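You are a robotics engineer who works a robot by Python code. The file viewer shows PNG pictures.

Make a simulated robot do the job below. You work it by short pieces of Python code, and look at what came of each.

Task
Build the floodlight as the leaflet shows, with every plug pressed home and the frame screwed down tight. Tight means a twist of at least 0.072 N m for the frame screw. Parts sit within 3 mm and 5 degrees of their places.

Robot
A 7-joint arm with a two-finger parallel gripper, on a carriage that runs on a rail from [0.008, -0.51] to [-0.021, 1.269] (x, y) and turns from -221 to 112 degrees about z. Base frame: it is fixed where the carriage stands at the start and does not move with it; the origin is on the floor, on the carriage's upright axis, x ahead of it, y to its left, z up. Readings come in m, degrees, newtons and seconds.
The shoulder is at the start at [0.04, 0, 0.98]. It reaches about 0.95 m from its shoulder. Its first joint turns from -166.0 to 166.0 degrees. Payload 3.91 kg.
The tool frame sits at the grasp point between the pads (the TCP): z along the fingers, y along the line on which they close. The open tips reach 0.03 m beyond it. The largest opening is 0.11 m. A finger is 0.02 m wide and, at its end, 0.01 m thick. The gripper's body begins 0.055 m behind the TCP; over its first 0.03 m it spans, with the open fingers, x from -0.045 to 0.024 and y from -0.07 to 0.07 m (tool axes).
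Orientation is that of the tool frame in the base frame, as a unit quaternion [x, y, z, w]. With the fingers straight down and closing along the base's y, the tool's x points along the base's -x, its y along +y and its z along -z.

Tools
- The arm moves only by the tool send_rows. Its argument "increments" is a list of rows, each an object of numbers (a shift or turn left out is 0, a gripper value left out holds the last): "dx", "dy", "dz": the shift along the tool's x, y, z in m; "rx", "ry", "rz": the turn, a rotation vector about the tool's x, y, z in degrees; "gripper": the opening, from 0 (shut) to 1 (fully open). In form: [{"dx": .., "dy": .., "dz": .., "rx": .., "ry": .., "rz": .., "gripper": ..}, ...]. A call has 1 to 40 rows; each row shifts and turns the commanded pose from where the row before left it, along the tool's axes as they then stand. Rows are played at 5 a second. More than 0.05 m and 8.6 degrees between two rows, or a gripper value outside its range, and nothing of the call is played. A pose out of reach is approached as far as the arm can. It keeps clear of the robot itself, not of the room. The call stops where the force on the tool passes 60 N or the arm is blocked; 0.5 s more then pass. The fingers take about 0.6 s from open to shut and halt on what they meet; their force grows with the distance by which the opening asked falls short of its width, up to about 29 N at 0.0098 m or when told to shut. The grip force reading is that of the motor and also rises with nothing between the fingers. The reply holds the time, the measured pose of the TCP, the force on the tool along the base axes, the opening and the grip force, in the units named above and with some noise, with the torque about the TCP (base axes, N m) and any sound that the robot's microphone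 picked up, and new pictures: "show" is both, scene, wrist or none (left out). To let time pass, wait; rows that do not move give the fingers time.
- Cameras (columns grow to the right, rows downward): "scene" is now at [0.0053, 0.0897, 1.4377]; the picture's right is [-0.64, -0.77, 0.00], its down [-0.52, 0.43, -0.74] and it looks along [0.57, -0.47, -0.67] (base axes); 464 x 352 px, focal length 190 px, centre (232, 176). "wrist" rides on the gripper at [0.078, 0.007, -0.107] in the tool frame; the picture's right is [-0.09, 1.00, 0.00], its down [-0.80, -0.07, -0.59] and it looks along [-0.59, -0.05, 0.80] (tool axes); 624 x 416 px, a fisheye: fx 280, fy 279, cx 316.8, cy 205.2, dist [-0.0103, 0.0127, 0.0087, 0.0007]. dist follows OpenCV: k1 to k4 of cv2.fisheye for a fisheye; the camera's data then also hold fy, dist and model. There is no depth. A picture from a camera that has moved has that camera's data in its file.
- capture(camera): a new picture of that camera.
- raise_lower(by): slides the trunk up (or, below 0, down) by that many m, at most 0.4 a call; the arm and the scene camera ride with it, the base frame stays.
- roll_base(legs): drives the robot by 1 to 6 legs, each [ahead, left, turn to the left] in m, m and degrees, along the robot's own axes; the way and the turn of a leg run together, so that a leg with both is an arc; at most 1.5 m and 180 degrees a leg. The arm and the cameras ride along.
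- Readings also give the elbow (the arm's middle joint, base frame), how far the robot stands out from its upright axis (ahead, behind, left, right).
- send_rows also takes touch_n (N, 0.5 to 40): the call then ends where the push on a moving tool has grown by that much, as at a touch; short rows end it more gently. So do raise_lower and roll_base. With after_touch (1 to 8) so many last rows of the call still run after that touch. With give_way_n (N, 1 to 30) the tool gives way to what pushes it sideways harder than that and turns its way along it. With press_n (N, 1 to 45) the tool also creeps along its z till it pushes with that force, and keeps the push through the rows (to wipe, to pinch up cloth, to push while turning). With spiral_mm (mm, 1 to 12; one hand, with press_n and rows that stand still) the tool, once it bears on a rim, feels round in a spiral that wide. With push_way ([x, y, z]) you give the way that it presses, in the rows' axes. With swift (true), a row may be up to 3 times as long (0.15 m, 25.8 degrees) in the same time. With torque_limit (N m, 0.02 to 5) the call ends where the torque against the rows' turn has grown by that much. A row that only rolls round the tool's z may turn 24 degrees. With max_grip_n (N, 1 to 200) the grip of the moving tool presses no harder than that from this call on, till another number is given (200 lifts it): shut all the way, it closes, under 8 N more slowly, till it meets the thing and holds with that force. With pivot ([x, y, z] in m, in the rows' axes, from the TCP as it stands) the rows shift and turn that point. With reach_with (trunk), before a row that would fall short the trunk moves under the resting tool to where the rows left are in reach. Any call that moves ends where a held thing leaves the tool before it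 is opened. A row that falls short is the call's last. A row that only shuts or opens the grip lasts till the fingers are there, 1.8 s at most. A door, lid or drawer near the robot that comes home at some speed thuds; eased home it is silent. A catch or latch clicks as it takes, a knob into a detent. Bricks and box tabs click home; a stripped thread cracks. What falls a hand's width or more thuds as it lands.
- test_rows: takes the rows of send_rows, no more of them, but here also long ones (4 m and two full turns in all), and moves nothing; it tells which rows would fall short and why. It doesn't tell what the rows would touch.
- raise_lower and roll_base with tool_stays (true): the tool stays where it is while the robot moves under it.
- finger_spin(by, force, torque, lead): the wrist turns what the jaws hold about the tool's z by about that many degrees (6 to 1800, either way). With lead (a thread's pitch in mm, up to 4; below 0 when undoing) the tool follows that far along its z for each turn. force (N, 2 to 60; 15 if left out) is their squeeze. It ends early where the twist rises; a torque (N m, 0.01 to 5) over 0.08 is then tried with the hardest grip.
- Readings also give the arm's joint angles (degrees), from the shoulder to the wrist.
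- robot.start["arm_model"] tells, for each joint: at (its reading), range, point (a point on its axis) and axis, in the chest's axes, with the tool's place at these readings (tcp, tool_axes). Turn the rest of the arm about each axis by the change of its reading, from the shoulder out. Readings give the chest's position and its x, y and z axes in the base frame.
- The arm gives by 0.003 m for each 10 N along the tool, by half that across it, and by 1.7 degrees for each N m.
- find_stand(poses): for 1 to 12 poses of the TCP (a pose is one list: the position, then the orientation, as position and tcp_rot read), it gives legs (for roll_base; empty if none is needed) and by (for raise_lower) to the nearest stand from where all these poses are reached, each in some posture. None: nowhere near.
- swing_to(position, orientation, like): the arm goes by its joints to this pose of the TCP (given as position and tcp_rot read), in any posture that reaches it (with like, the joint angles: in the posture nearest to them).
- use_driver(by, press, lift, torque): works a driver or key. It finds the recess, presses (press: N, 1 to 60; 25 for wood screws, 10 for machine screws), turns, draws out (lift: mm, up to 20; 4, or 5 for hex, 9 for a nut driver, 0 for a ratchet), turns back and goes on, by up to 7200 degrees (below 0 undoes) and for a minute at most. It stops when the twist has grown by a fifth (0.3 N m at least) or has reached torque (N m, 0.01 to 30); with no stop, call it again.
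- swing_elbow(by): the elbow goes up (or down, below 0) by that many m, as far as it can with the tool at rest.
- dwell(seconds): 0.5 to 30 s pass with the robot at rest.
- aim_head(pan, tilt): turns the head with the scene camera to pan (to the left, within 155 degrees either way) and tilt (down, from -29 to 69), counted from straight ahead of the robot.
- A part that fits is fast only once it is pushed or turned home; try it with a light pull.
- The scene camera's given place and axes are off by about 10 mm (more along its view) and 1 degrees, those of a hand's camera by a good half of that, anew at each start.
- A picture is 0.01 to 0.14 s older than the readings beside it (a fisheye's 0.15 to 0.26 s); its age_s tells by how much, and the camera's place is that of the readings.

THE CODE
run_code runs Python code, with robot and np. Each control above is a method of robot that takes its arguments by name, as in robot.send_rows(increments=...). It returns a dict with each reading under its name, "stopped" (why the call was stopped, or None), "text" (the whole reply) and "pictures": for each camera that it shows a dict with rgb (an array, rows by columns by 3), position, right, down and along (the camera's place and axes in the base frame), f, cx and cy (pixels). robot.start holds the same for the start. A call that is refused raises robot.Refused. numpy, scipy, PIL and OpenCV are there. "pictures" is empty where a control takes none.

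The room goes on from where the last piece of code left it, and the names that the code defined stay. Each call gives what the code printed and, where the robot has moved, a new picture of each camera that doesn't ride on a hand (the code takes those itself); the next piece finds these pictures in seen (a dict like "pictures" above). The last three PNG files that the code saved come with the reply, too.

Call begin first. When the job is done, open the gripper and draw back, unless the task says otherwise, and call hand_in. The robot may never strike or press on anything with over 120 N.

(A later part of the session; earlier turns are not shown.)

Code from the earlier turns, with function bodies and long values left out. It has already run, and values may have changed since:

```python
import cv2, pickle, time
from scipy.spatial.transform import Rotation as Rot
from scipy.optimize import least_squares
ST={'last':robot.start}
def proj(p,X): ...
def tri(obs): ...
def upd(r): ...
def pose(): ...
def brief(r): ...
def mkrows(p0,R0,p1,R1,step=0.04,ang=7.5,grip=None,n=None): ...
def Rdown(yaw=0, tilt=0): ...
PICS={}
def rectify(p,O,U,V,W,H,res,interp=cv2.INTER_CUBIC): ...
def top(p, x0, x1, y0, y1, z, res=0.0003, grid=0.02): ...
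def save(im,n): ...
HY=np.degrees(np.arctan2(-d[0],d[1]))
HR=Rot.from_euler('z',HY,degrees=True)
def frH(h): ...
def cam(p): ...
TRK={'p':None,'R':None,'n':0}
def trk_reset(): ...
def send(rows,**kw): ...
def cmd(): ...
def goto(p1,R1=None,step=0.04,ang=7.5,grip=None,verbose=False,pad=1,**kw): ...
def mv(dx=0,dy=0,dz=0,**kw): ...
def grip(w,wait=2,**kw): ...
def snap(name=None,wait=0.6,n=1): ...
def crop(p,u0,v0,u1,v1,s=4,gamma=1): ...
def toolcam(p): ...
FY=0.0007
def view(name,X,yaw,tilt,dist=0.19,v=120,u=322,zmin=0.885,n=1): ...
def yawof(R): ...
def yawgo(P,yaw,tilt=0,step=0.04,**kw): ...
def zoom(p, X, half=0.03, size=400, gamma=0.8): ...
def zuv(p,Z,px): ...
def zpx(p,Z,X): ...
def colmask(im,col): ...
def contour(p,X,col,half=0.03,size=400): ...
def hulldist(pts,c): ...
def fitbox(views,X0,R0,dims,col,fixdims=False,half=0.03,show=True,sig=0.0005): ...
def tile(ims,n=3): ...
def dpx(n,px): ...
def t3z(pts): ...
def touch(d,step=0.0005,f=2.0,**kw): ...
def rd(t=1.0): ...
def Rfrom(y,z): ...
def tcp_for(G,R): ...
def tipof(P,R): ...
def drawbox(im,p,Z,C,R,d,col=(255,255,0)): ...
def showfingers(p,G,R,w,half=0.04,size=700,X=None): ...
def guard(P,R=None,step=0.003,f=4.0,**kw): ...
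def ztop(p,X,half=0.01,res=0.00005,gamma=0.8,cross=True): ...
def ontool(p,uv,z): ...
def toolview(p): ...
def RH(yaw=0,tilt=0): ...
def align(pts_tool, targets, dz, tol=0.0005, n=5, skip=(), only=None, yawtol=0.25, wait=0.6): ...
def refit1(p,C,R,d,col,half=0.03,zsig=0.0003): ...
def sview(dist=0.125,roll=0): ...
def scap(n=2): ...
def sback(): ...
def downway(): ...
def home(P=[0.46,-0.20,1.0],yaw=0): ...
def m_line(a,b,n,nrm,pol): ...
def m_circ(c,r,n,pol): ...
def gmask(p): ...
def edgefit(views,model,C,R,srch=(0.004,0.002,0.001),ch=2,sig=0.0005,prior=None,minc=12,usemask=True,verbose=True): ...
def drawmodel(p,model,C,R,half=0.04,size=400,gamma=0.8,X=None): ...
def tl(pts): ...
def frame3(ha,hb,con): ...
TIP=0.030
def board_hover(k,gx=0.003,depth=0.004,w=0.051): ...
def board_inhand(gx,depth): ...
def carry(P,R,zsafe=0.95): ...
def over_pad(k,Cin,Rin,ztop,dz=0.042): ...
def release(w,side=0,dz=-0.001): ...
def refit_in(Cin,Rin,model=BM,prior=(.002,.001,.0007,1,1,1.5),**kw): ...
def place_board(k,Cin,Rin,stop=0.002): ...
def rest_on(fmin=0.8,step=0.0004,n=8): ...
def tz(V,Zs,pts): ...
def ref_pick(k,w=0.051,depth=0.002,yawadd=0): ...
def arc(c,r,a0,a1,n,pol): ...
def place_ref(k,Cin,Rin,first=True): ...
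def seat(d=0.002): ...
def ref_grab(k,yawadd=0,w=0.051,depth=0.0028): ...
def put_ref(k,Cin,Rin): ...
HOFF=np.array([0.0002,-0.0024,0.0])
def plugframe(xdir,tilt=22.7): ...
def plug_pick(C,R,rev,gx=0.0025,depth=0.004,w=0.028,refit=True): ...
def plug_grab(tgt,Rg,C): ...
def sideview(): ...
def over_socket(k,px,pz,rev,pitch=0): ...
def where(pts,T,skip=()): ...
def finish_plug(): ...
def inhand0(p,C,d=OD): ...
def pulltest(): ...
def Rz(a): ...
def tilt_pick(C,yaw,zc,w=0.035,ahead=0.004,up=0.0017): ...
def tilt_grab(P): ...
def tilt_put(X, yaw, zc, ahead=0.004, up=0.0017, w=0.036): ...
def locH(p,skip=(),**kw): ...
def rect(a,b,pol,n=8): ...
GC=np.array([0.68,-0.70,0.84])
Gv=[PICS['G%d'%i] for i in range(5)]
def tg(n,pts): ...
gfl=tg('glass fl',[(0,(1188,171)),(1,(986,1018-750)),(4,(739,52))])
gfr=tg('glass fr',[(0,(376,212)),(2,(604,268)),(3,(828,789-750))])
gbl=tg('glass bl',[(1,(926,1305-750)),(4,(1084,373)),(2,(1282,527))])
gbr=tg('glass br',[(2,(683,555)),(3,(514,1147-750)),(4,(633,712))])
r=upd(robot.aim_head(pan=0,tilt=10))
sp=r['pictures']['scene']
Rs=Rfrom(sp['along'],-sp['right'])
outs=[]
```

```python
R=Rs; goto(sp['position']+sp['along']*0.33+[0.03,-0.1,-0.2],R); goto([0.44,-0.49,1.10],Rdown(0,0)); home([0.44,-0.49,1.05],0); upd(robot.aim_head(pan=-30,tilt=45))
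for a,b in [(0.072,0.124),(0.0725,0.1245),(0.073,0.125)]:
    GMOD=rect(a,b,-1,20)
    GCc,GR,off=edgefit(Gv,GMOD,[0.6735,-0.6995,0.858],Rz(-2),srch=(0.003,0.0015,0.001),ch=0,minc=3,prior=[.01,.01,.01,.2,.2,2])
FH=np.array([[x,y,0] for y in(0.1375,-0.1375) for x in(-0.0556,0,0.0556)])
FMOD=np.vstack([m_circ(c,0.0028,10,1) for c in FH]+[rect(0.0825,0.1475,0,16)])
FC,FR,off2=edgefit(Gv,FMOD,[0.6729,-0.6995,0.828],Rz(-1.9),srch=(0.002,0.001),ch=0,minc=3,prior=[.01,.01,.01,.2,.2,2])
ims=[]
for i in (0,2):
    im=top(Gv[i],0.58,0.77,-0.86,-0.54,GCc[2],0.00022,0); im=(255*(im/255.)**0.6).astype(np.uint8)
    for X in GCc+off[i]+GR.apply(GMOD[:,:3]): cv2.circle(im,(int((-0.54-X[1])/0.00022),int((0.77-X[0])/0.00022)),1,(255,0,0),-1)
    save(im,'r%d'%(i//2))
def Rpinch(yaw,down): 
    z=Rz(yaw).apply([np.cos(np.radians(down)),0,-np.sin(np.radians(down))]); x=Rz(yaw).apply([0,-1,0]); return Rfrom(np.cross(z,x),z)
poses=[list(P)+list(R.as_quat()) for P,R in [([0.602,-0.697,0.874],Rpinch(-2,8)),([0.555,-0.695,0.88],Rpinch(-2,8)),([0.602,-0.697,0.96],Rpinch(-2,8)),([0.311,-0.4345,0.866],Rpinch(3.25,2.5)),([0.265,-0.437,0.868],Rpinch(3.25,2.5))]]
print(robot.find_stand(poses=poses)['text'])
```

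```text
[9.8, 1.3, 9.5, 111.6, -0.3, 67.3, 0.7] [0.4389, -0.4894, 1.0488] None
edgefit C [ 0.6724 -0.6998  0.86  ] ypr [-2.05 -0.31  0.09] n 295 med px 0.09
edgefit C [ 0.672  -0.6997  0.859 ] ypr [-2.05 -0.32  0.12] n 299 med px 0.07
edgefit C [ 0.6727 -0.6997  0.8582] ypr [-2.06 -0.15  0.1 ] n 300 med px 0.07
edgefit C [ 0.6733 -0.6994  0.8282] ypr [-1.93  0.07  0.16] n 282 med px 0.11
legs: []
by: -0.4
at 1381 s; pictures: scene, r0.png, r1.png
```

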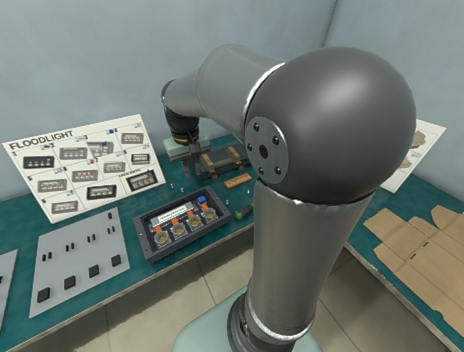

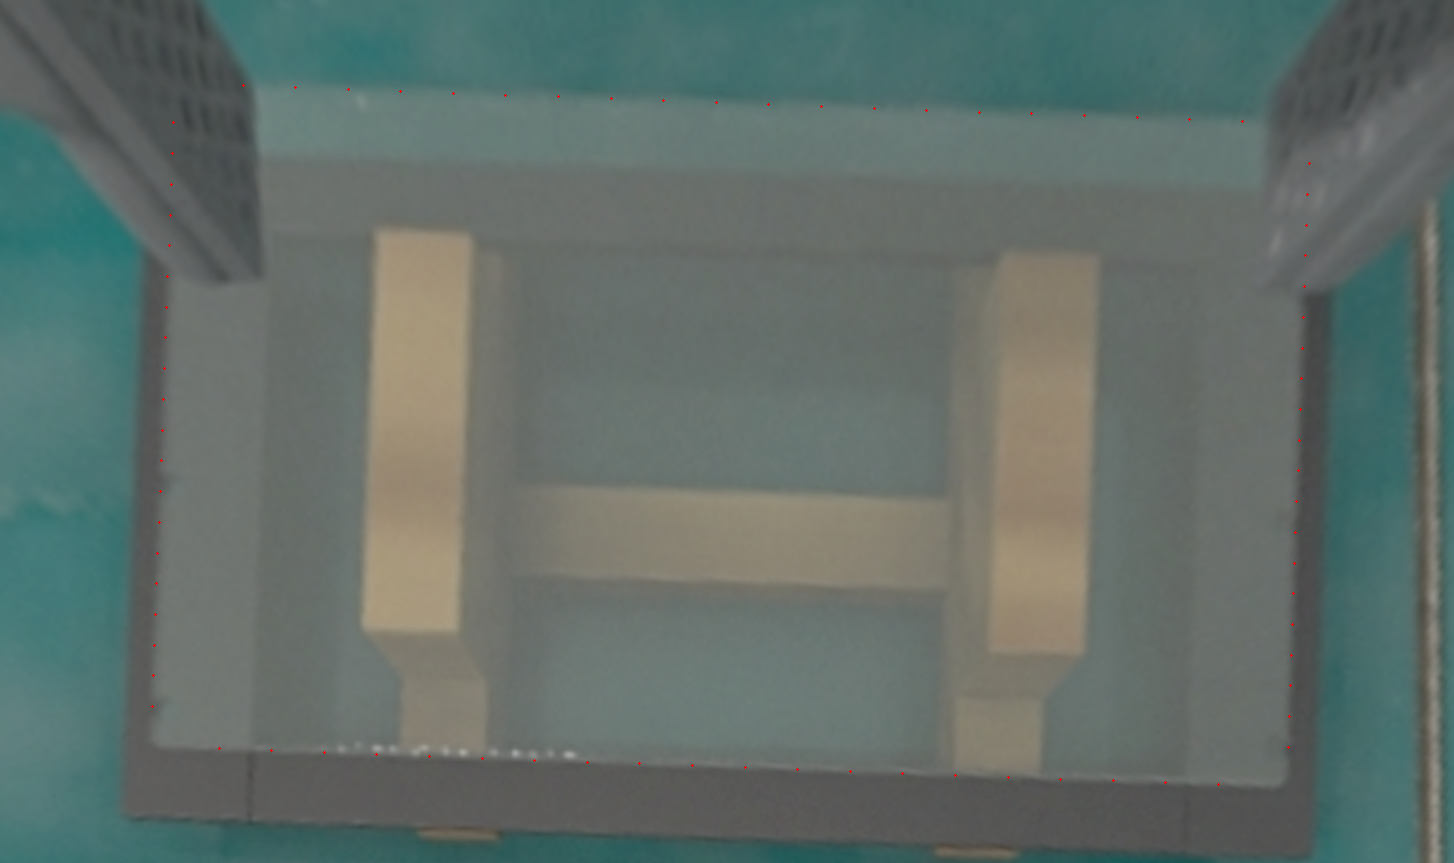

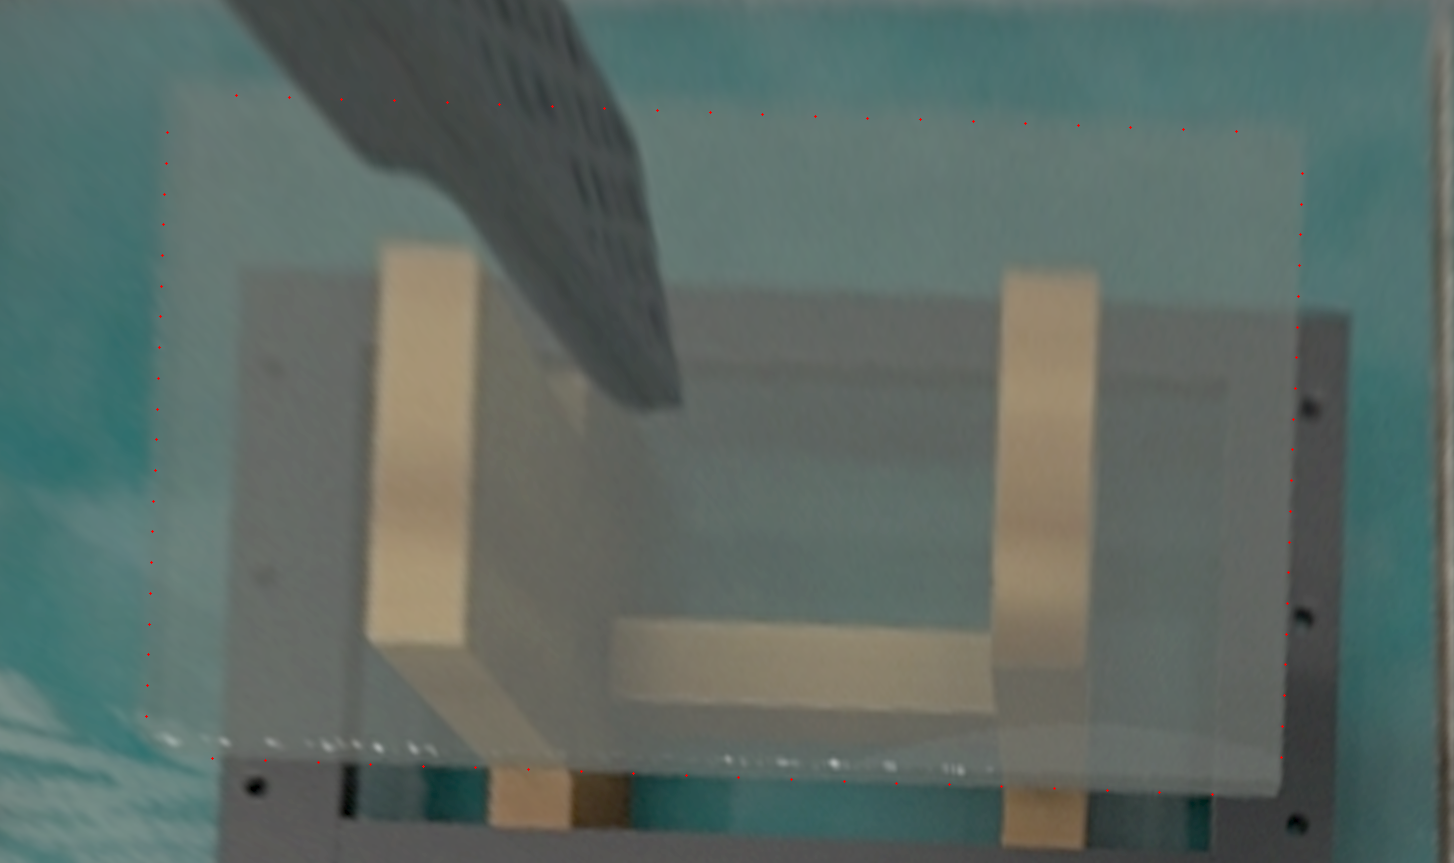

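```python
r=upd(robot.roll_base(legs=[[0,0.36,0]])); trk_reset(); print(r['robot x, y, heading'],r['stopped'],r['position'])
print(robot.find_stand(poses=poses)['text'])
grip(0.11,wait=0); home([0.44,-0.30,1.02],0)
HMOD=np.vstack([m_circ([x,y,0],0.0024,10,1) for x in(-0.0555,0.0555) for y in(-0.137,0.137)]+[rect(0.0733,0.125,1,12)])
V=[]
for yaw,tilt,oy in [(0,-10,0),(0,0,0.03),(0,-8,-0.03),(-176,-8,0)]:
    V.append(view('k',frH([0.0,oy,0.86]),HY+yaw,tilt,0.25,zmin=0.95))
HCn,HRn,off=edgefit(V,HMOD,frH([0,0,0.8612])-HOFF,HR,srch=(0.003,0.0015,0.001),ch=None,minc=4,prior=[.01,.01,.01,.1,.1,1]); print(off*1000,HCn-frH([0,0,0.8612]))
yawgo([0.45,-0.50,1.02],-50,0)
W=[]
for X,yaw,tilt,d in [([0.64,-0.66,0.84],-40,25,0.26),([0.64,-0.70,0.84],-20,30,0.26),([0.64,-0.64,0.84],-50,20,0.25)]:
    W.append(view('k',np.array(X),yaw,tilt,d,zmin=0.95)); print(ST['last']['joint angles'])
FC2,FR2,off=edgefit(W,FMOD,FC,FR,srch=(0.003,0.0015,0.001),ch=0,minc=3,prior=[.01,.01,.0005,.1,.1,.3]); print((FC2-FC)*1000)
GC2,GR2,off=edgefit(W,GMOD,GCc,GR,srch=(0.003,0.0015,0.001),ch=0,minc=3,prior=[.01,.01,.0005,.1,.1,.3]); print((GC2-GCc)*1000)
```

```text
[0.0007, -0.1351, 0.5] None [0.4352, -0.1349, 1.05]
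legs: [[0.0009, -0.07, 0.0]]
by: 0.1
[22.2, 8.4, -1.2, 108.1, 0.5, 63.5, -23.3] [0.4398, -0.3022, 1.019] None
edgefit C [ 0.4255 -0.4256  0.8617] ypr [ 3.01  0.02 -0.04] n 288 med px 0.07
[[ 0.1276 -0.4958  0.0226]
 [-0.2638  0.8135  0.0172]
 [-0.2893 -0.1138  0.004 ]
 [ 0.4251 -0.204  -0.0426]] [-0.0005  0.0024  0.0005]
[36.6, 44.6, -10.8, 64.1, 11.8, 47.3, -8.2]
[51.4, 48.7, 2.6, 58.1, 16.8, 48.0, -38.2]
[31.9, 48.9, -15.6, 56.2, 9.7, 56.2, 6.2]
edgefit C [ 0.6731 -0.6998  0.8284] ypr [-1.89  0.1   0.25] n 183 med px 0.14
[-0.1829 -0.4017  0.1539]
edgefit C [ 0.6722 -0.7     0.8584] ypr [-1.99 -0.22  0.19] n 139 med px 0.07
[-0.5507 -0.2879  0.1987]
at 1407 s; pictures: scene
```

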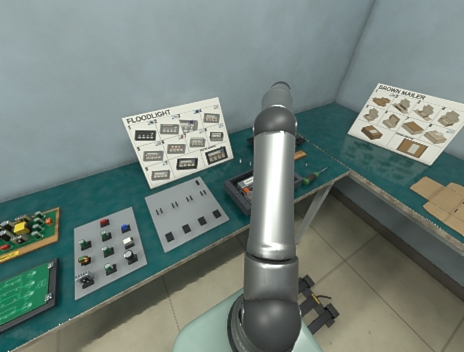

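```python
AM=robot.start['arm_model']; A_at=np.array(AM['at']); A_p=np.array(AM['point']); A_ax=np.array(AM['axis']); A_rng=np.array(AM['range'])
def fk(q,chest=None):
    r=ST['last']; cp=np.array(r['chest position']) if chest is None else np.array(chest); CA=np.array(r['chest axes']).T
    Rm=np.eye(3); t=np.zeros(3); pts=[]
    for i in range(7):
        pts.append(Rm@A_p[i]+t)
        Ri=Rot.from_rotvec(A_ax[i]/np.linalg.norm(A_ax[i])*np.radians(q[i]-A_at[i])).as_matrix()
        t=Rm@(A_p[i]-Ri@A_p[i])+t; Rm=Rm@Ri
    P=Rm@np.array(AM['tcp'])+t; Rt=Rm@np.array(AM['tool_axes']).T
    return CA@P+cp,Rot.from_matrix(CA@Rt),np.array(pts)@CA.T+cp
print(fk(ST['last']['joint angles'])[0],ST['last']['position'])
def ik(P,R,q0,chest=None,w=0.002):
    q0=np.array(q0,float)
    def res(q):
        p,r,_=fk(q,chest); return np.r_[(p-P)*100,(r*R.inv()).as_rotvec()*30,(q-q0)*w*np.array([1,1,3,1,.3,.3,.3])]
    s=least_squares(res,np.clip(q0,A_rng[:,0]+1,A_rng[:,1]-1),bounds=(A_rng[:,0],A_rng[:,1])); return s.x,np.linalg.norm(s.fun[:6]),fk(s.x,chest)[2]
for cy in (-0.135,-0.2):
  for dzc in (0,0.1):
    ch=np.array(ST['last']['chest position'])+[0,cy+0.135,dzc]; print('carriage',cy,dzc)
    for q0 in ([55,55,0,65,110,65,-40],[55,55,0,65,-70,-65,140]):
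      for ps in poses:
        q,e,pts=ik(np.array(ps[:3]),Rot.from_quat(ps[3:]),q0,ch); print('  ',q.round(0),round(e,3),'elbow',pts[3].round(2),'wrist',pts[5].round(3))
      print()
```

```text
[ 0.6072 -0.6048  0.9611] [0.6068, -0.6039, 0.96]
carriage -0.135 0
   [  89.   97.   88.   65.  -16.   22. -172.] 0.013 elbow [ 0.09 -0.51  0.93] wrist [ 0.399 -0.69   0.903]
   [  97.   96.   87.   73.  -15.   21. -172.] 0.01 elbow [ 0.04 -0.51  0.94] wrist [ 0.352 -0.688  0.909]
   [  90.   85.   83.   66.   -2.   22. -172.] 0.011 elbow [ 0.09 -0.51  1.01] wrist [ 0.399 -0.69   0.989]
   [ 147.  102.   75.  138.  -27.   10. -172.] 0.004 elbow [-0.25 -0.37  0.89] wrist [ 0.107 -0.446  0.875]
   [ 156.  103.   75.  139.  -28.   19. -172.] 0.004 elbow [-0.28 -0.32  0.89] wrist [ 0.061 -0.449  0.877]

   [ 58.  65.  -1.  65. -72. -59. -42.] 0.0 elbow [ 0.24 -0.44  1.1 ] wrist [ 0.399 -0.69   0.903]
   [ 61.  61.  -1.  73. -73. -63. -46.] 0.0 elbow [ 0.22 -0.44  1.13] wrist [ 0.352 -0.688  0.909]
   [ 58.  57.  -0.  66. -76. -57. -35.] 0.0 elbow [ 0.23 -0.42  1.15] wrist [ 0.399 -0.69   0.989]
   [ 77.  43.  -2. 138. -81. -89. -90.] 0.001 elbow [ 0.11 -0.41  1.24] wrist [ 0.107 -0.446  0.875]
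   [ 84.  42.  -3. 139. -89. -90. -91.] 0.001 elbow [ 0.07 -0.41  1.24] wrist [ 0.061 -0.449  0.877]

carriage -0.135 0.1
   [  86.  113.  101.   58.  -36.   28. -172.] 0.027 elbow [ 0.1  -0.48  0.94] wrist [ 0.399 -0.69   0.903]
   [  95.  111.   95.   67.  -32.   26. -172.] 0.018 elbow [ 0.05 -0.49  0.95] wrist [ 0.352 -0.688  0.909]
   [  89.   99.   89.   64.  -18.   23. -172.] 0.014 elbow [ 0.09 -0.51  1.02] wrist [ 0.399 -0.69   0.989]
   [ 152.  117.   65.  130.  -44.   19. -172.] 0.004 elbow [-0.23 -0.32  0.9 ] wrist [ 0.107 -0.446  0.875]
   [ 161.  118.   65.  131.  -45.   27. -172.] 0.004 elbow [-0.26 -0.27  0.89] wrist [ 0.061 -0.449  0.877]

   [ 58.  77.  -1.  58. -70. -60. -47.] 0.0 elbow [ 0.25 -0.45  1.13] wrist [ 0.399 -0.69   0.903]
   [ 61.  73.  -1.  67. -70. -64. -52.] 0.0 elbow [ 0.23 -0.46  1.16] wrist [ 0.352 -0.688  0.909]
   [ 58.  67.  -1.  64. -72. -59. -43.] 0.0 elbow [ 0.24 -0.44  1.2 ] wrist [ 0.399 -0.69   0.989]
   [  76.   60.   -3.  130.  -80.  -92. -100.] 0.001 elbow [ 0.13 -0.47  1.24] wrist [ 0.107 -0.446  0.875]
   [  84.   60.   -3.  131.  -88.  -91. -101.] 0.001 elbow [ 0.08 -0.48  1.24] wrist [ 0.061 -0.449  0.877]

carriage -0.2 0
   [  94.   95.   84.   81.  -13.   10. -172.] 0.008 elbow [ 0.06 -0.58  0.95] wrist [ 0.399 -0.69   0.903]
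   [ 101.   94.   84.   88.  -13.   10. -172.] 0.007 elbow [ 0.01 -0.58  0.95] wrist [ 0.352 -0.688  0.909]
   [  94.   83.   82.   82.   -1.   10. -172.] 0.008 elbow [ 0.06 -0.58  1.02] wrist [ 0.399 -0.69   0.989]
   [ 148.  100.   70.  147.  -31.    2. -172.] 0.517 elbow [-0.25 -0.43  0.9 ] wrist [ 0.108 -0.452  0.873]
   [ 159.  102.   70.  147.  -31.   14. -172.] 0.959 elbow [-0.29 -0.37  0.89] wrist [ 0.061 -0.459  0.872]

   [ 54.  58.  -0.  81. -65. -60. -53.] 0.0 elbow [ 0.24 -0.47  1.15] wrist [ 0.399 -0.69   0.903]
   [ 58.  54.  -1.  88. -66. -64. -56.] 0.0 elbow [ 0.22 -0.48  1.17] wrist [ 0.352 -0.688  0.909]
   [ 54.  49.  -0.  82. -69. -57. -45.] 0.0 elbow [ 0.23 -0.45  1.2 ] wrist [ 0.399 -0.69   0.989]
   [ 73.  43.  -3. 147. -79. -92. -99.] 0.511 elbow [ 0.13 -0.47  1.23] wrist [ 0.108 -0.452  0.873]
   [  81.   43.   -5.  147.  -89.  -91. -100.] 0.952 elbow [ 0.08 -0.48  1.23] wrist [ 0.061 -0.459  0.873]

carriage -0.2 0.1
   [  93.  110.   89.   75.  -29.   14. -172.] 0.013 elbow [ 0.07 -0.56  0.95] wrist [ 0.399 -0.69   0.903]
   [ 100.  109.   86.   83.  -28.   13. -172.] 0.01 elbow [ 0.02 -0.56  0.96] wrist [ 0.352 -0.688  0.909]
   [  94.   97.   85.   80.  -15.   10. -172.] 0.009 elbow [ 0.06 -0.58  1.03] wrist [ 0.399 -0.69   0.989]
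   [ 154.  114.   56.  139.  -49.   10. -172.] 0.004 elbow [-0.25 -0.38  0.91] wrist [ 0.107 -0.446  0.875]
   [ 164.  114.   57.  140.  -49.   19. -172.] 0.575 elbow [-0.27 -0.32  0.91] wrist [ 0.065 -0.45   0.881]

   [ 54.  70.  -1.  75. -61. -63. -59.] 0.0 elbow [ 0.26 -0.5   1.18] wrist [ 0.399 -0.69   0.903]
   [ 58.  66.  -1.  83. -63. -67. -62.] 0.0 elbow [ 0.24 -0.5   1.2 ] wrist [ 0.352 -0.688  0.909]
   [ 54.  60.  -0.  80. -64. -60. -54.] 0.0 elbow [ 0.25 -0.48  1.24] wrist [ 0.399 -0.69   0.989]
   [  73.   62.   -3.  139.  -78.  -95. -111.] 0.001 elbow [ 0.15 -0.54  1.22] wrist [ 0.107 -0.446  0.875]
   [  82.   62.   -3.  140.  -87.  -92. -112.] 0.001 elbow [ 0.09 -0.55  1.22] wrist [ 0.061 -0.449  0.877]
at 1407 s; pictures: none, as the robot has not moved
```

```python
GCEN=np.array([0.6727,-0.6999,0.857]); GYAW=-2.0
Rp=Rpinch(GYAW,8); Gt=np.r_[GCEN[:2],0]+Rz(GYAW).apply([-0.0397,0,0.8688]); Pp=tcp_for(Gt,Rp); print(Pp)
goto([0.48,-0.56,1.08],Rdown(-50,20),grip=0.045/0.11)
Ppre=Pp-Rp.apply([0,0,0.05])
r=upd(robot.swing_to(position=list(Ppre+[0,0,0.17]),orientation=list(Rp.as_quat()),like=[61,47,-1,72,-78,-60,-33])); trk_reset(); brief(r); print(r['joint angles'],r['elbow'])
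TRK.update(p=Ppre+[0,0,0.17],R=Rp,n=2)
print(robot.test_rows(increments=mkrows(*cmd(),Ppre,Rp)+mkrows(Ppre,Rp,Pp,Rp))['text'])
upd(robot.aim_head(pan=-45,tilt=42))
goto(Ppre+[0,0,0.04],Rp,step=0.02,verbose=True); print(ST['last']['joint angles'],ST['last']['elbow'])
p=snap('pre'); save(crop(p,0,0,624,260,2,0.6),'r0')
s=scap(1); save(crop(s,150,90,330,230,6,0.7),'r1')
```

```text
[ 0.6034 -0.6975  0.8737]
t 1412.3 pos [0.5543, -0.6955, 1.0511] q [-0.525, 0.543, -0.471, 0.456] F [0.4, -0.1, 0.5] M [0.0, 0.03, -0.03] w 0.0446 gf 0.1 stop: None
[58.7, 46.2, -4.5, 72.0, -79.6, -60.9, -27.7] [0.1949, -0.3879, 1.2154]
every row is in reach
t 1415.3 pos [0.5534, -0.6965, 0.9216] q [-0.524, 0.543, -0.471, 0.457] F [-0.5, -0.5, 0.6] M [-0.01, 0.0, -0.01] w 0.0446 gf 0.0 stop: None
  >> joints allow a turn about the tool's z of: [210.0, -130.0]
[60.5, 56.9, -1.6, 74.1, -73.9, -62.3, -42.3] [0.2086, -0.4289, 1.1581]
at 1416 s; pictures: scene, r0.png, r1.png
```

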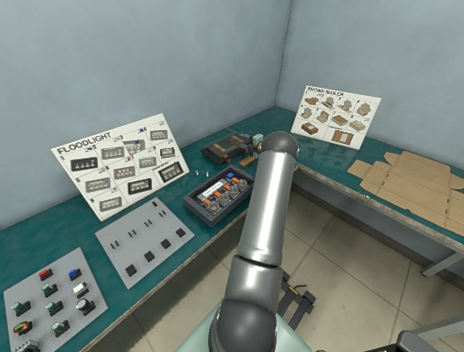

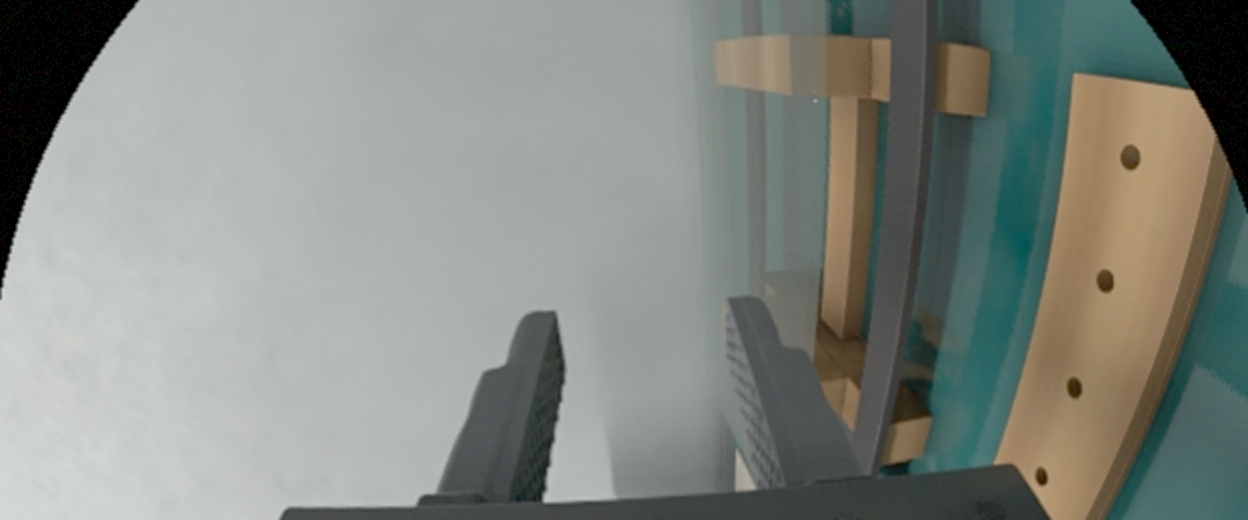

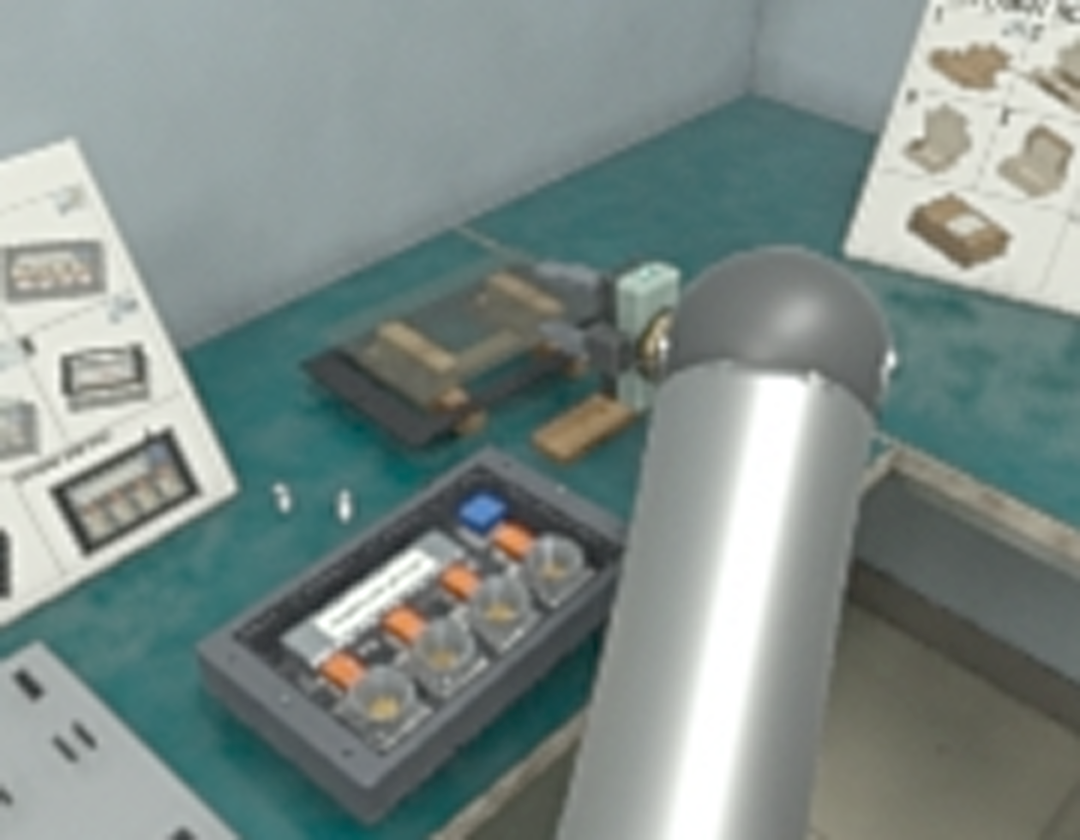

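```python
r=guard(Ppre,step=0.003,f=3); brief(r)
def overlay(p,segs,u0=200,v0=0,u1=500,v1=250,s=4,gamma=0.6):
    im=crop(p,u0,v0,u1,v1,s,gamma).copy()
    for a,b,col in segs:
        t=np.linspace(0,1,40)[:,None]; uv=(proj(p,np.array(a)*(1-t)+np.array(b)*t)-[u0,v0])*s
        for u in uv:
            if np.abs(u).max()<5000: cv2.circle(im,(int(u[0]),int(u[1])),1,col,-1)
    return im
def gl(x,y,z): return np.r_[GCEN[:2],0]+Rz(GYAW).apply([x,y,z])
p=snap('pre'); P,R=p['tool']
tip=lambda x,y,z: P+R.apply([x,FY+y,TIP+z])
segs=[(gl(-.0725,-.1245,z),gl(-.0725,.1245,z),(255,0,0)) for z in(0.855,0.859)]+[(gl(-.0825,-.14,0.828),gl(-.0825,.14,0.828),(255,255,0))]+[(tip(x,y,0),tip(x,y,0.05),(0,255,255)) for x in(-.01,.01) for y in(0.0223,0.0315)]
save(overlay(p,segs),'r0')
```

```text
t 1419.7 pos [0.5537, -0.695, 0.8808] q [-0.524, 0.543, -0.471, 0.457] F [0.5, -0.8, 0.5] M [0.02, -0.01, 0.03] w 0.0446 gf 0.1 stop: None
  >> joints allow a turn about the tool's z of: [220.0, -130.0]
at 1420 s; pictures: scene, r0.png
```

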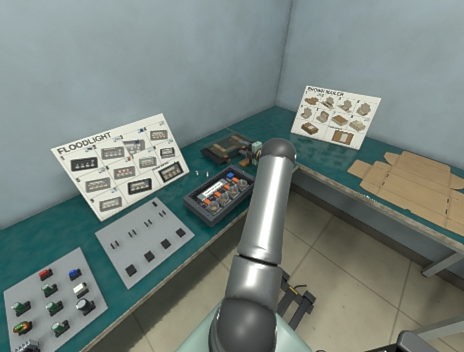

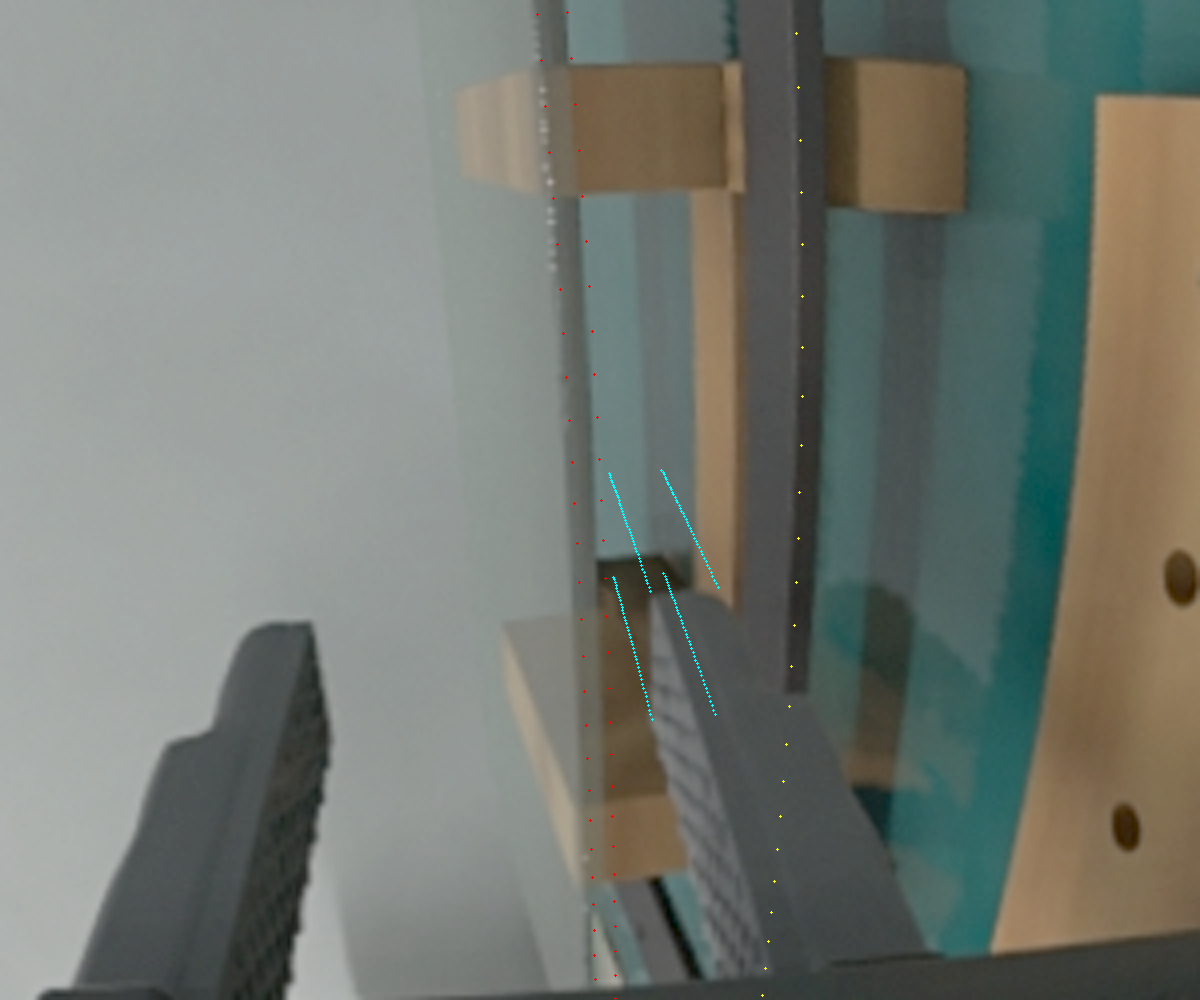

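```python
r=guard(Pp,step=0.002,f=3); brief(r)
if not r['stopped']:
    p=snap('gl0'); P,R=p['tool']; print(P-Pp)
    for w in (0.040,0.036,0.032,0.028,0.024,0.020,0.016,0.012,0.008):
        r=send([{'gripper':w/0.11},{}]); print(w,r['grip_width'],r['ft_force'],r['moment'],r['finger_force'])
    p=snap('gl1'); save(crop(p,200,0,500,250,4,0.6),'r0')
```

```text
t 1425.8 pos [0.6017, -0.6971, 0.8721] q [-0.524, 0.543, -0.471, 0.457] F [0.2, -0.6, -0.3] M [0.01, 0.01, 0.01] w 0.0446 gf 0.0 stop: None
  >> joints allow a turn about the tool's z of: [210.0, -130.0]
[-0.0017  0.0001 -0.0013]
0.04 0.0396 [0.4, -0.6, 0.2] [-0.01, 0.02, -0.01] 0.1
0.036 0.0355 [-0.4, -0.2, 0.3] [0.01, -0.02, -0.01] 0.1
0.032 0.0315 [0.0, 0.2, -0.8] [0.0, -0.03, 0.0] 0.6
0.028 0.0277 [-0.5, 0.7, -1.8] [0.02, 0.01, 0.01] 0.7
0.024 0.0244 [-0.1, 0.6, -0.6] [-0.02, 0.01, 0.0] 0.3
0.02 0.0202 [0.1, 0.4, -0.9] [-0.04, 0.01, 0.0] 0.3
0.016 0.0165 [-0.6, -0.4, -1.3] [-0.01, -0.01, 0.0] 0.4
0.012 0.0119 [-0.1, 0.3, -0.9] [-0.02, 0.0, 0.0] 0.7
0.008 0.0082 [-0.4, 0.0, -1.1] [0.0, 0.0, -0.01] 1.1
at 1433 s; pictures: scene, r0.png
```

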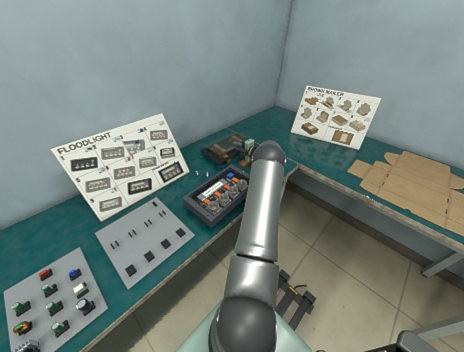

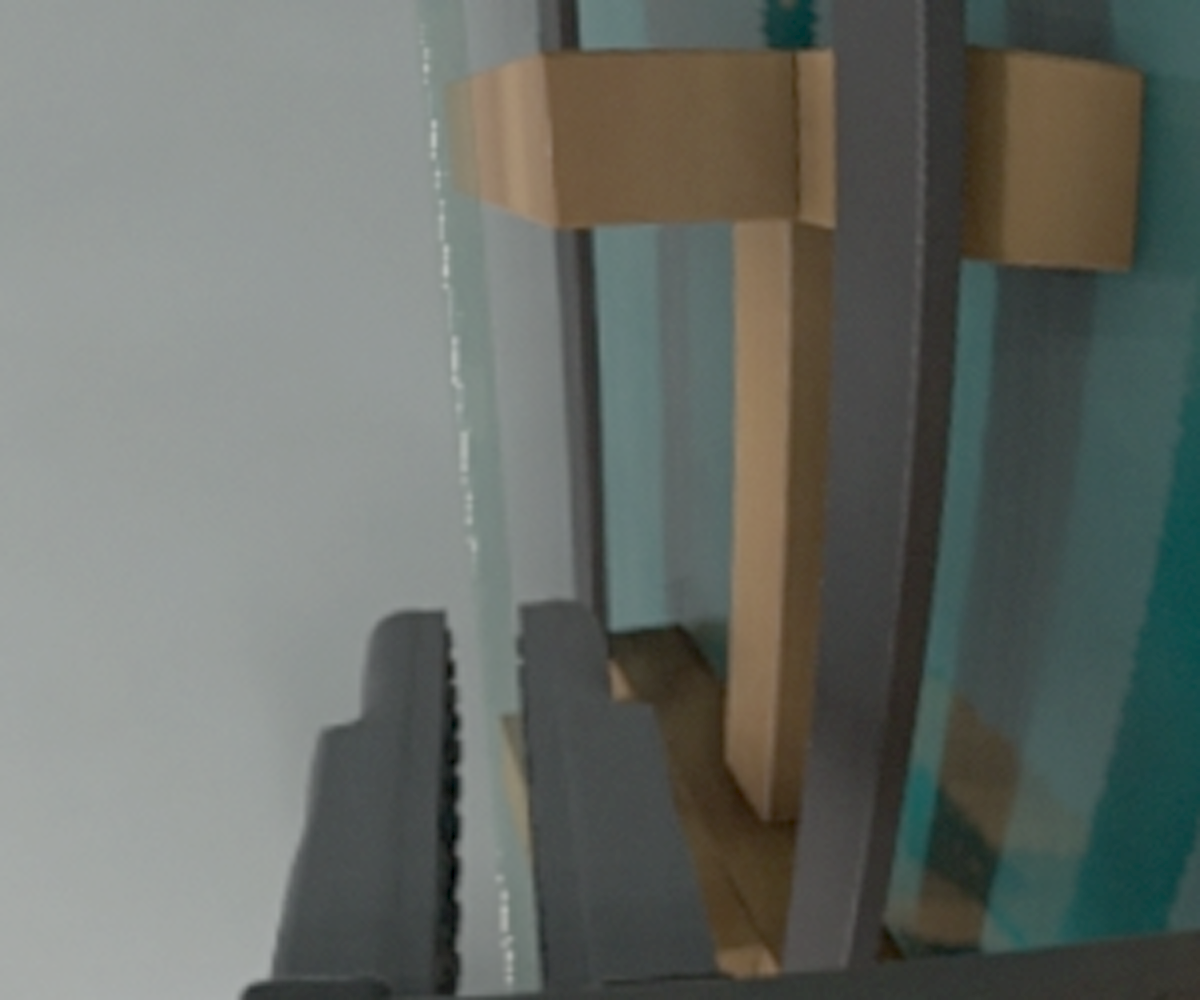

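```python
mv(dz=0.001)
r=grip(0.0,wait=3); brief(r)
pg=snap('gl2'); PG,RG=pg['tool']
mv(dz=0.006,step=0.001); print(rd(1.0))
mv(dz=0.02,step=0.003); print(rd(1.0))
p=snap('gl3'); P,R=p['tool']; tip=lambda x,y,z: P+R.apply([x,FY+y,TIP+z])
segs=[(tip(-.1245,y,z),tip(.1245,y,z),c) for y in(-.002,.002) for z,c in((-0.031,(255,0,0)),(0.114,(0,0,255)))]
save(overlay(p,segs),'r0'); brief(ST['last'])
```

```text
t 1434.8 pos [0.6042, -0.6984, 0.8736] q [-0.523, 0.541, -0.475, 0.456] F [-0.2, -1.6, 1.2] M [-0.01, -0.29, -0.06] w 0.0037 gf 29.6 stop: None
  >> mean force: [-0.56, -0.42, 0.46]
  >> joints allow a turn about the tool's z of: [210.0, -130.0]
(array([ 0.6032, -0.6975,  0.8775]), array([-0.05, -0.18, -3.69]), array([ 0.01,  0.26, -0.02]))
(array([ 0.6026, -0.6985,  0.8989]), array([-0.02, -0.06, -3.55]), array([0.01, 0.26, 0.02]))
t 1441.3 pos [0.6025, -0.6985, 0.8989] q [-0.525, 0.543, -0.471, 0.456] F [0.0, 0.5, -3.6] M [0.01, 0.28, 0.02] w 0.0037 gf 29.2 stop: None
  >> mean force: [0.16, -0.03, -3.74]
at 1441 s; pictures: scene, r0.png
```

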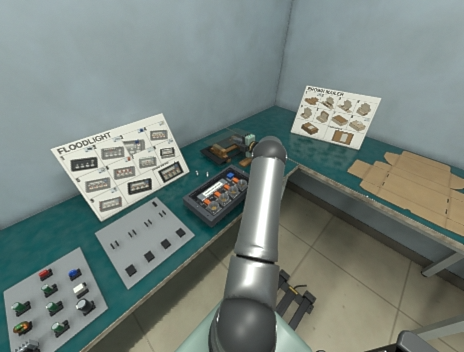

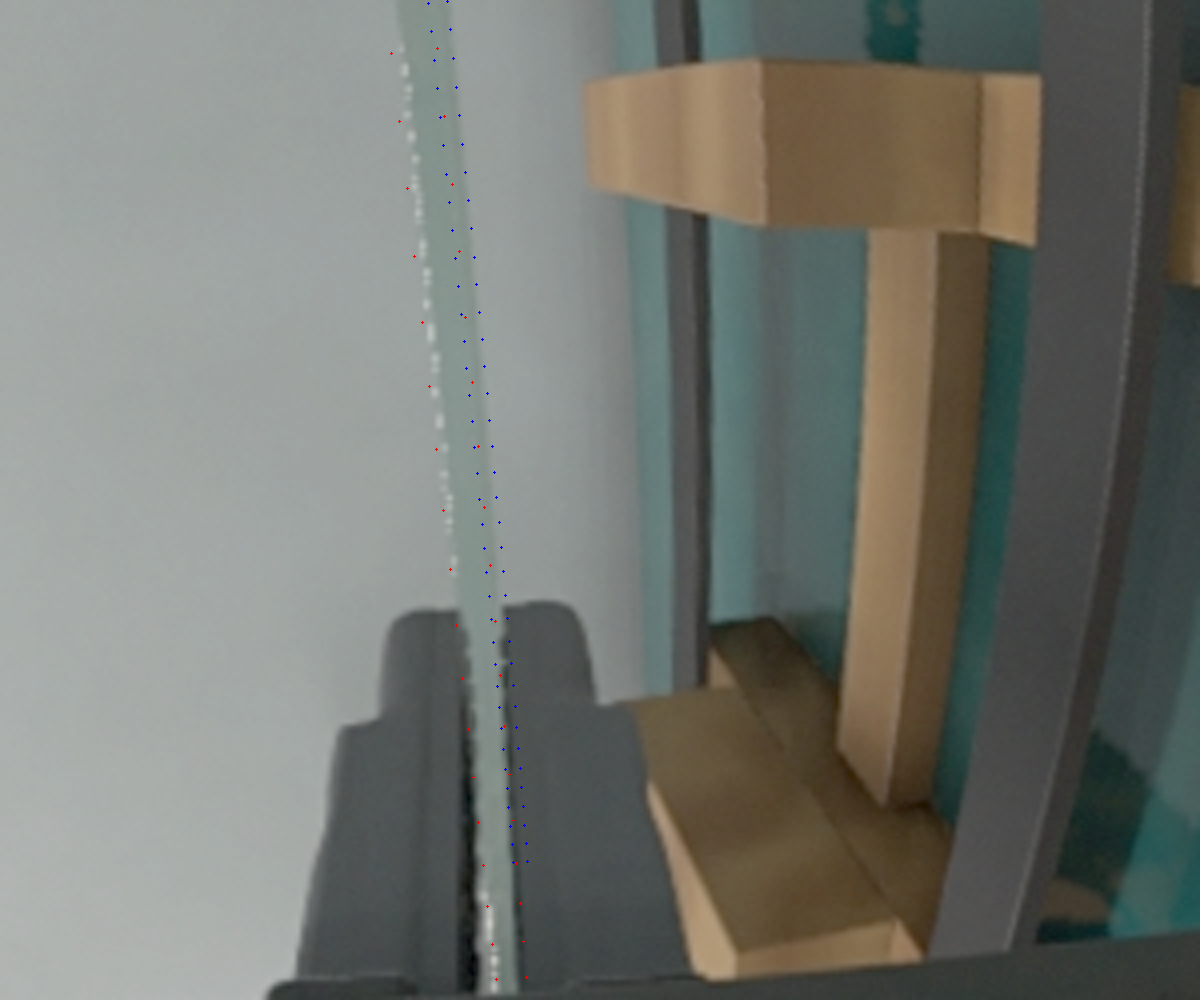

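```python
HCn=np.array([0.4255,-0.4256,0.8617]); HYn=3.01
def hn(x,y,z): return np.r_[HCn[:2],0]+Rz(HYn).apply([x,y,z])
mv(dz=0.06,step=0.012)
Rq=Rpinch(HYn,2.3); Gq=hn(-0.0855,0,0.8642); Pq=tcp_for(Gq,Rq); print(Pq)
way=[(np.array([0.43,-0.62,0.96]),Rpinch(0,4)),(Pq+[0.01,0,0.085],Rq),(Pq+[0,0,0.03],Rq)]
rows=[];p0,R0=cmd()
for P,R in way: rows+=mkrows(p0,R0,P,R); p0,R0=P,R
print(robot.test_rows(increments=rows+mkrows(p0,R0,Pq,R0))['text'])
upd(robot.aim_head(pan=-30,tilt=55))
for P,R in way: r=goto(P,R,step=0.012,ang=3); print(r['position'],r['joint angles'],r['elbow'],r['grip_width'])
print(rd(1.0))
p=snap('gl4'); P,R=p['tool']; print((P-Pq)*1000)
segs=[(hn(a,b,0.8617),hn(c,d,0.8617),(255,0,0)) for a,b,c,d in[(-.0825,-.147,-.0825,.147),(-.0737,-.1256,-.0737,.1256),(.0737,-.1256,.0737,.1256),(-.0737,.1256,.0737,.1256)]]+[(hn(0,.1375,0.8617),hn(0,.1375,0.871),(0,255,0))]
save(overlay(p,segs),'r0')
s=scap(1); save(crop(s,100,80,340,260,5,0.7),'r1')
```

```text
[ 0.3102 -0.4317  0.8661]
every row is in reach
[0.4309, -0.621, 0.9596] [67.4, 40.8, -3.1, 103.1, -74.2, -75.9, -54.8] [0.1508, -0.3898, 1.2438] 0.0037
[0.3193, -0.4323, 0.9498] [72.3, 27.0, -5.1, 141.1, -79.8, -88.0, -78.1] [0.1027, -0.3329, 1.3013] 0.0037
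[0.3106, -0.4309, 0.8938] [73.4, 37.7, -5.6, 139.8, -80.5, -90.7, -87.2] [0.1156, -0.3859, 1.2559] 0.0037
(array([ 0.3107, -0.4309,  0.894 ]), array([ 0.08, -0.03, -3.33]), array([-0.02,  0.24, -0.02]))
[ 0.8789  0.3382 28.2851]
at 1456 s; pictures: scene, r0.png, r1.png
```

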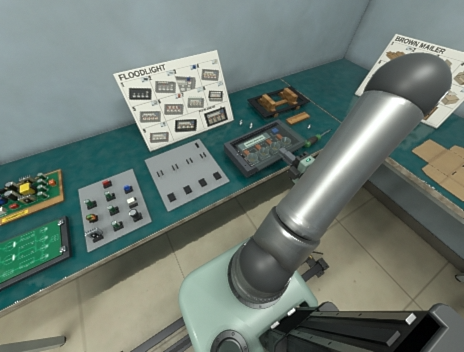

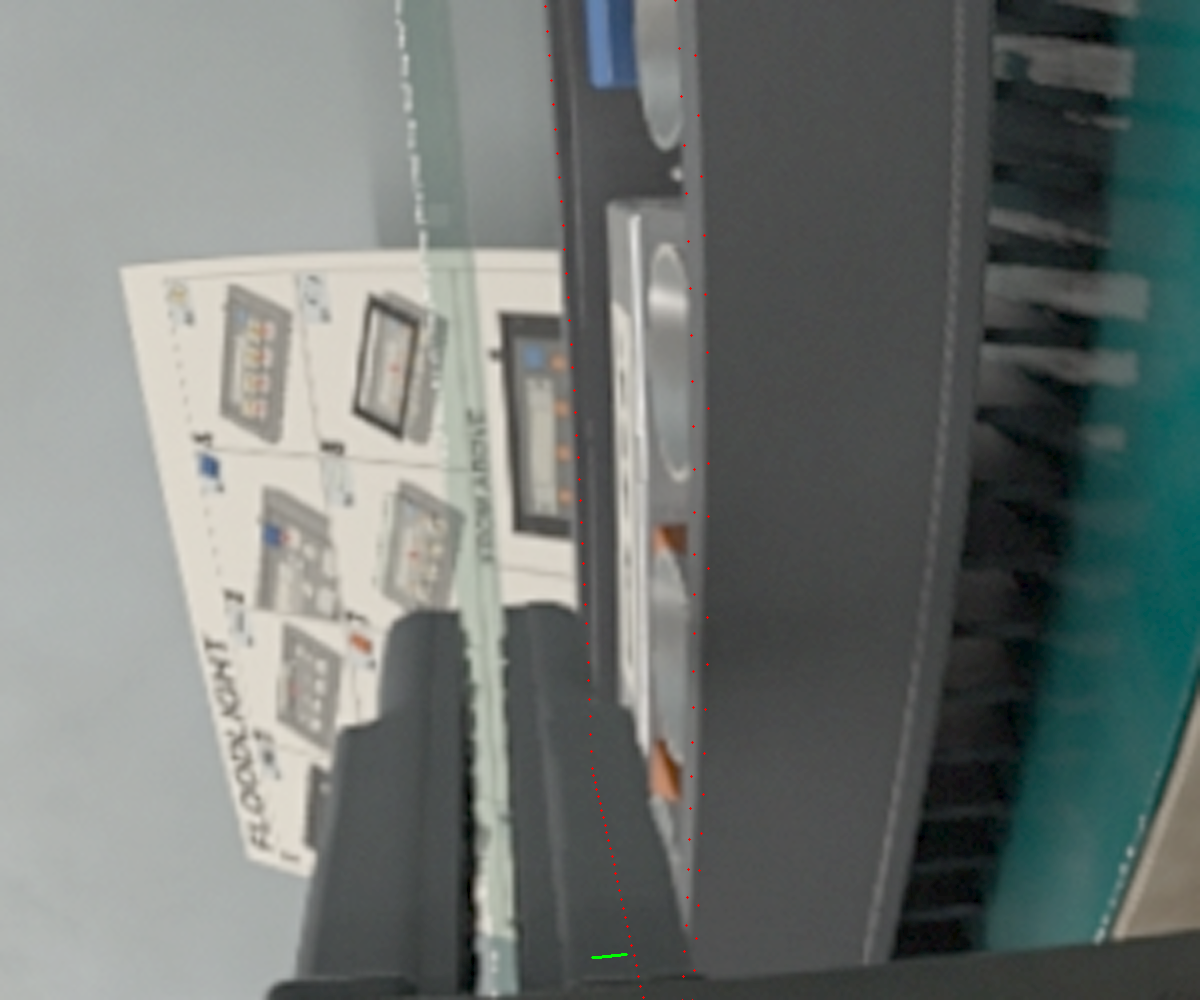

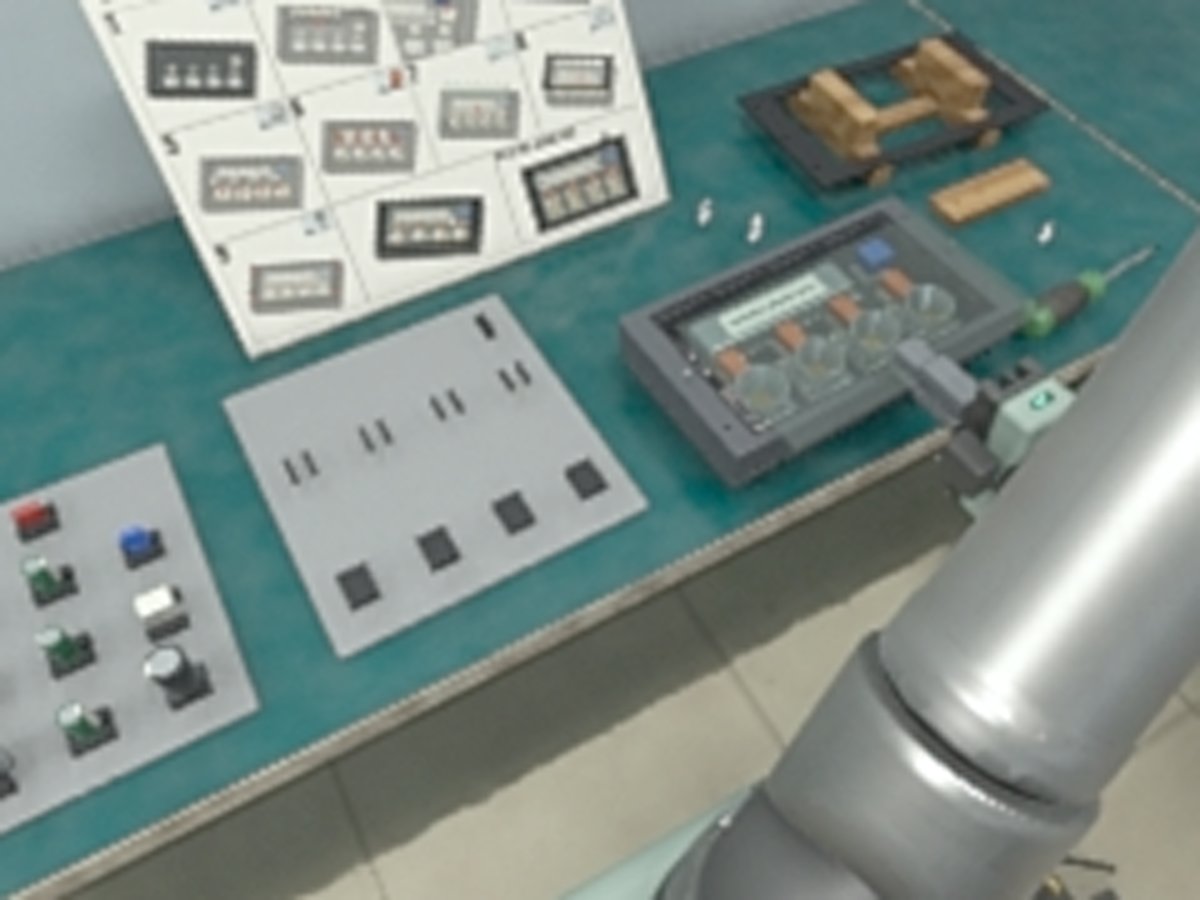

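```python
import inspect
print(cmd())
print(Pq, Rq)
p=snap('g_pre')
from PIL import Image
Image.fromarray(p['rgb']).resize((1248,832),Image.LANCZOS).save('g_pre.png')
print(rd(0.6))
```

```text
(array([ 0.3102, -0.4317,  0.8961]), Rotation.from_matrix(array([[ 0.0525, -0.0401,  0.9978],
                            [-0.9986, -0.0021,  0.0525],
                            [ 0.    , -0.9992, -0.0401]])))
[ 0.3102 -0.4317  0.8661] Rotation.from_matrix(array([[ 0.0525, -0.0401,  0.9978],
                            [-0.9986, -0.0021,  0.0525],
                            [ 0.    , -0.9992, -0.0401]]))
(array([ 0.3107, -0.4309,  0.8939]), array([ 0.11, -0.18, -3.77]), array([-0.02,  0.25,  0.  ]))
at 1457 s; pictures: scene, g_pre.png
```

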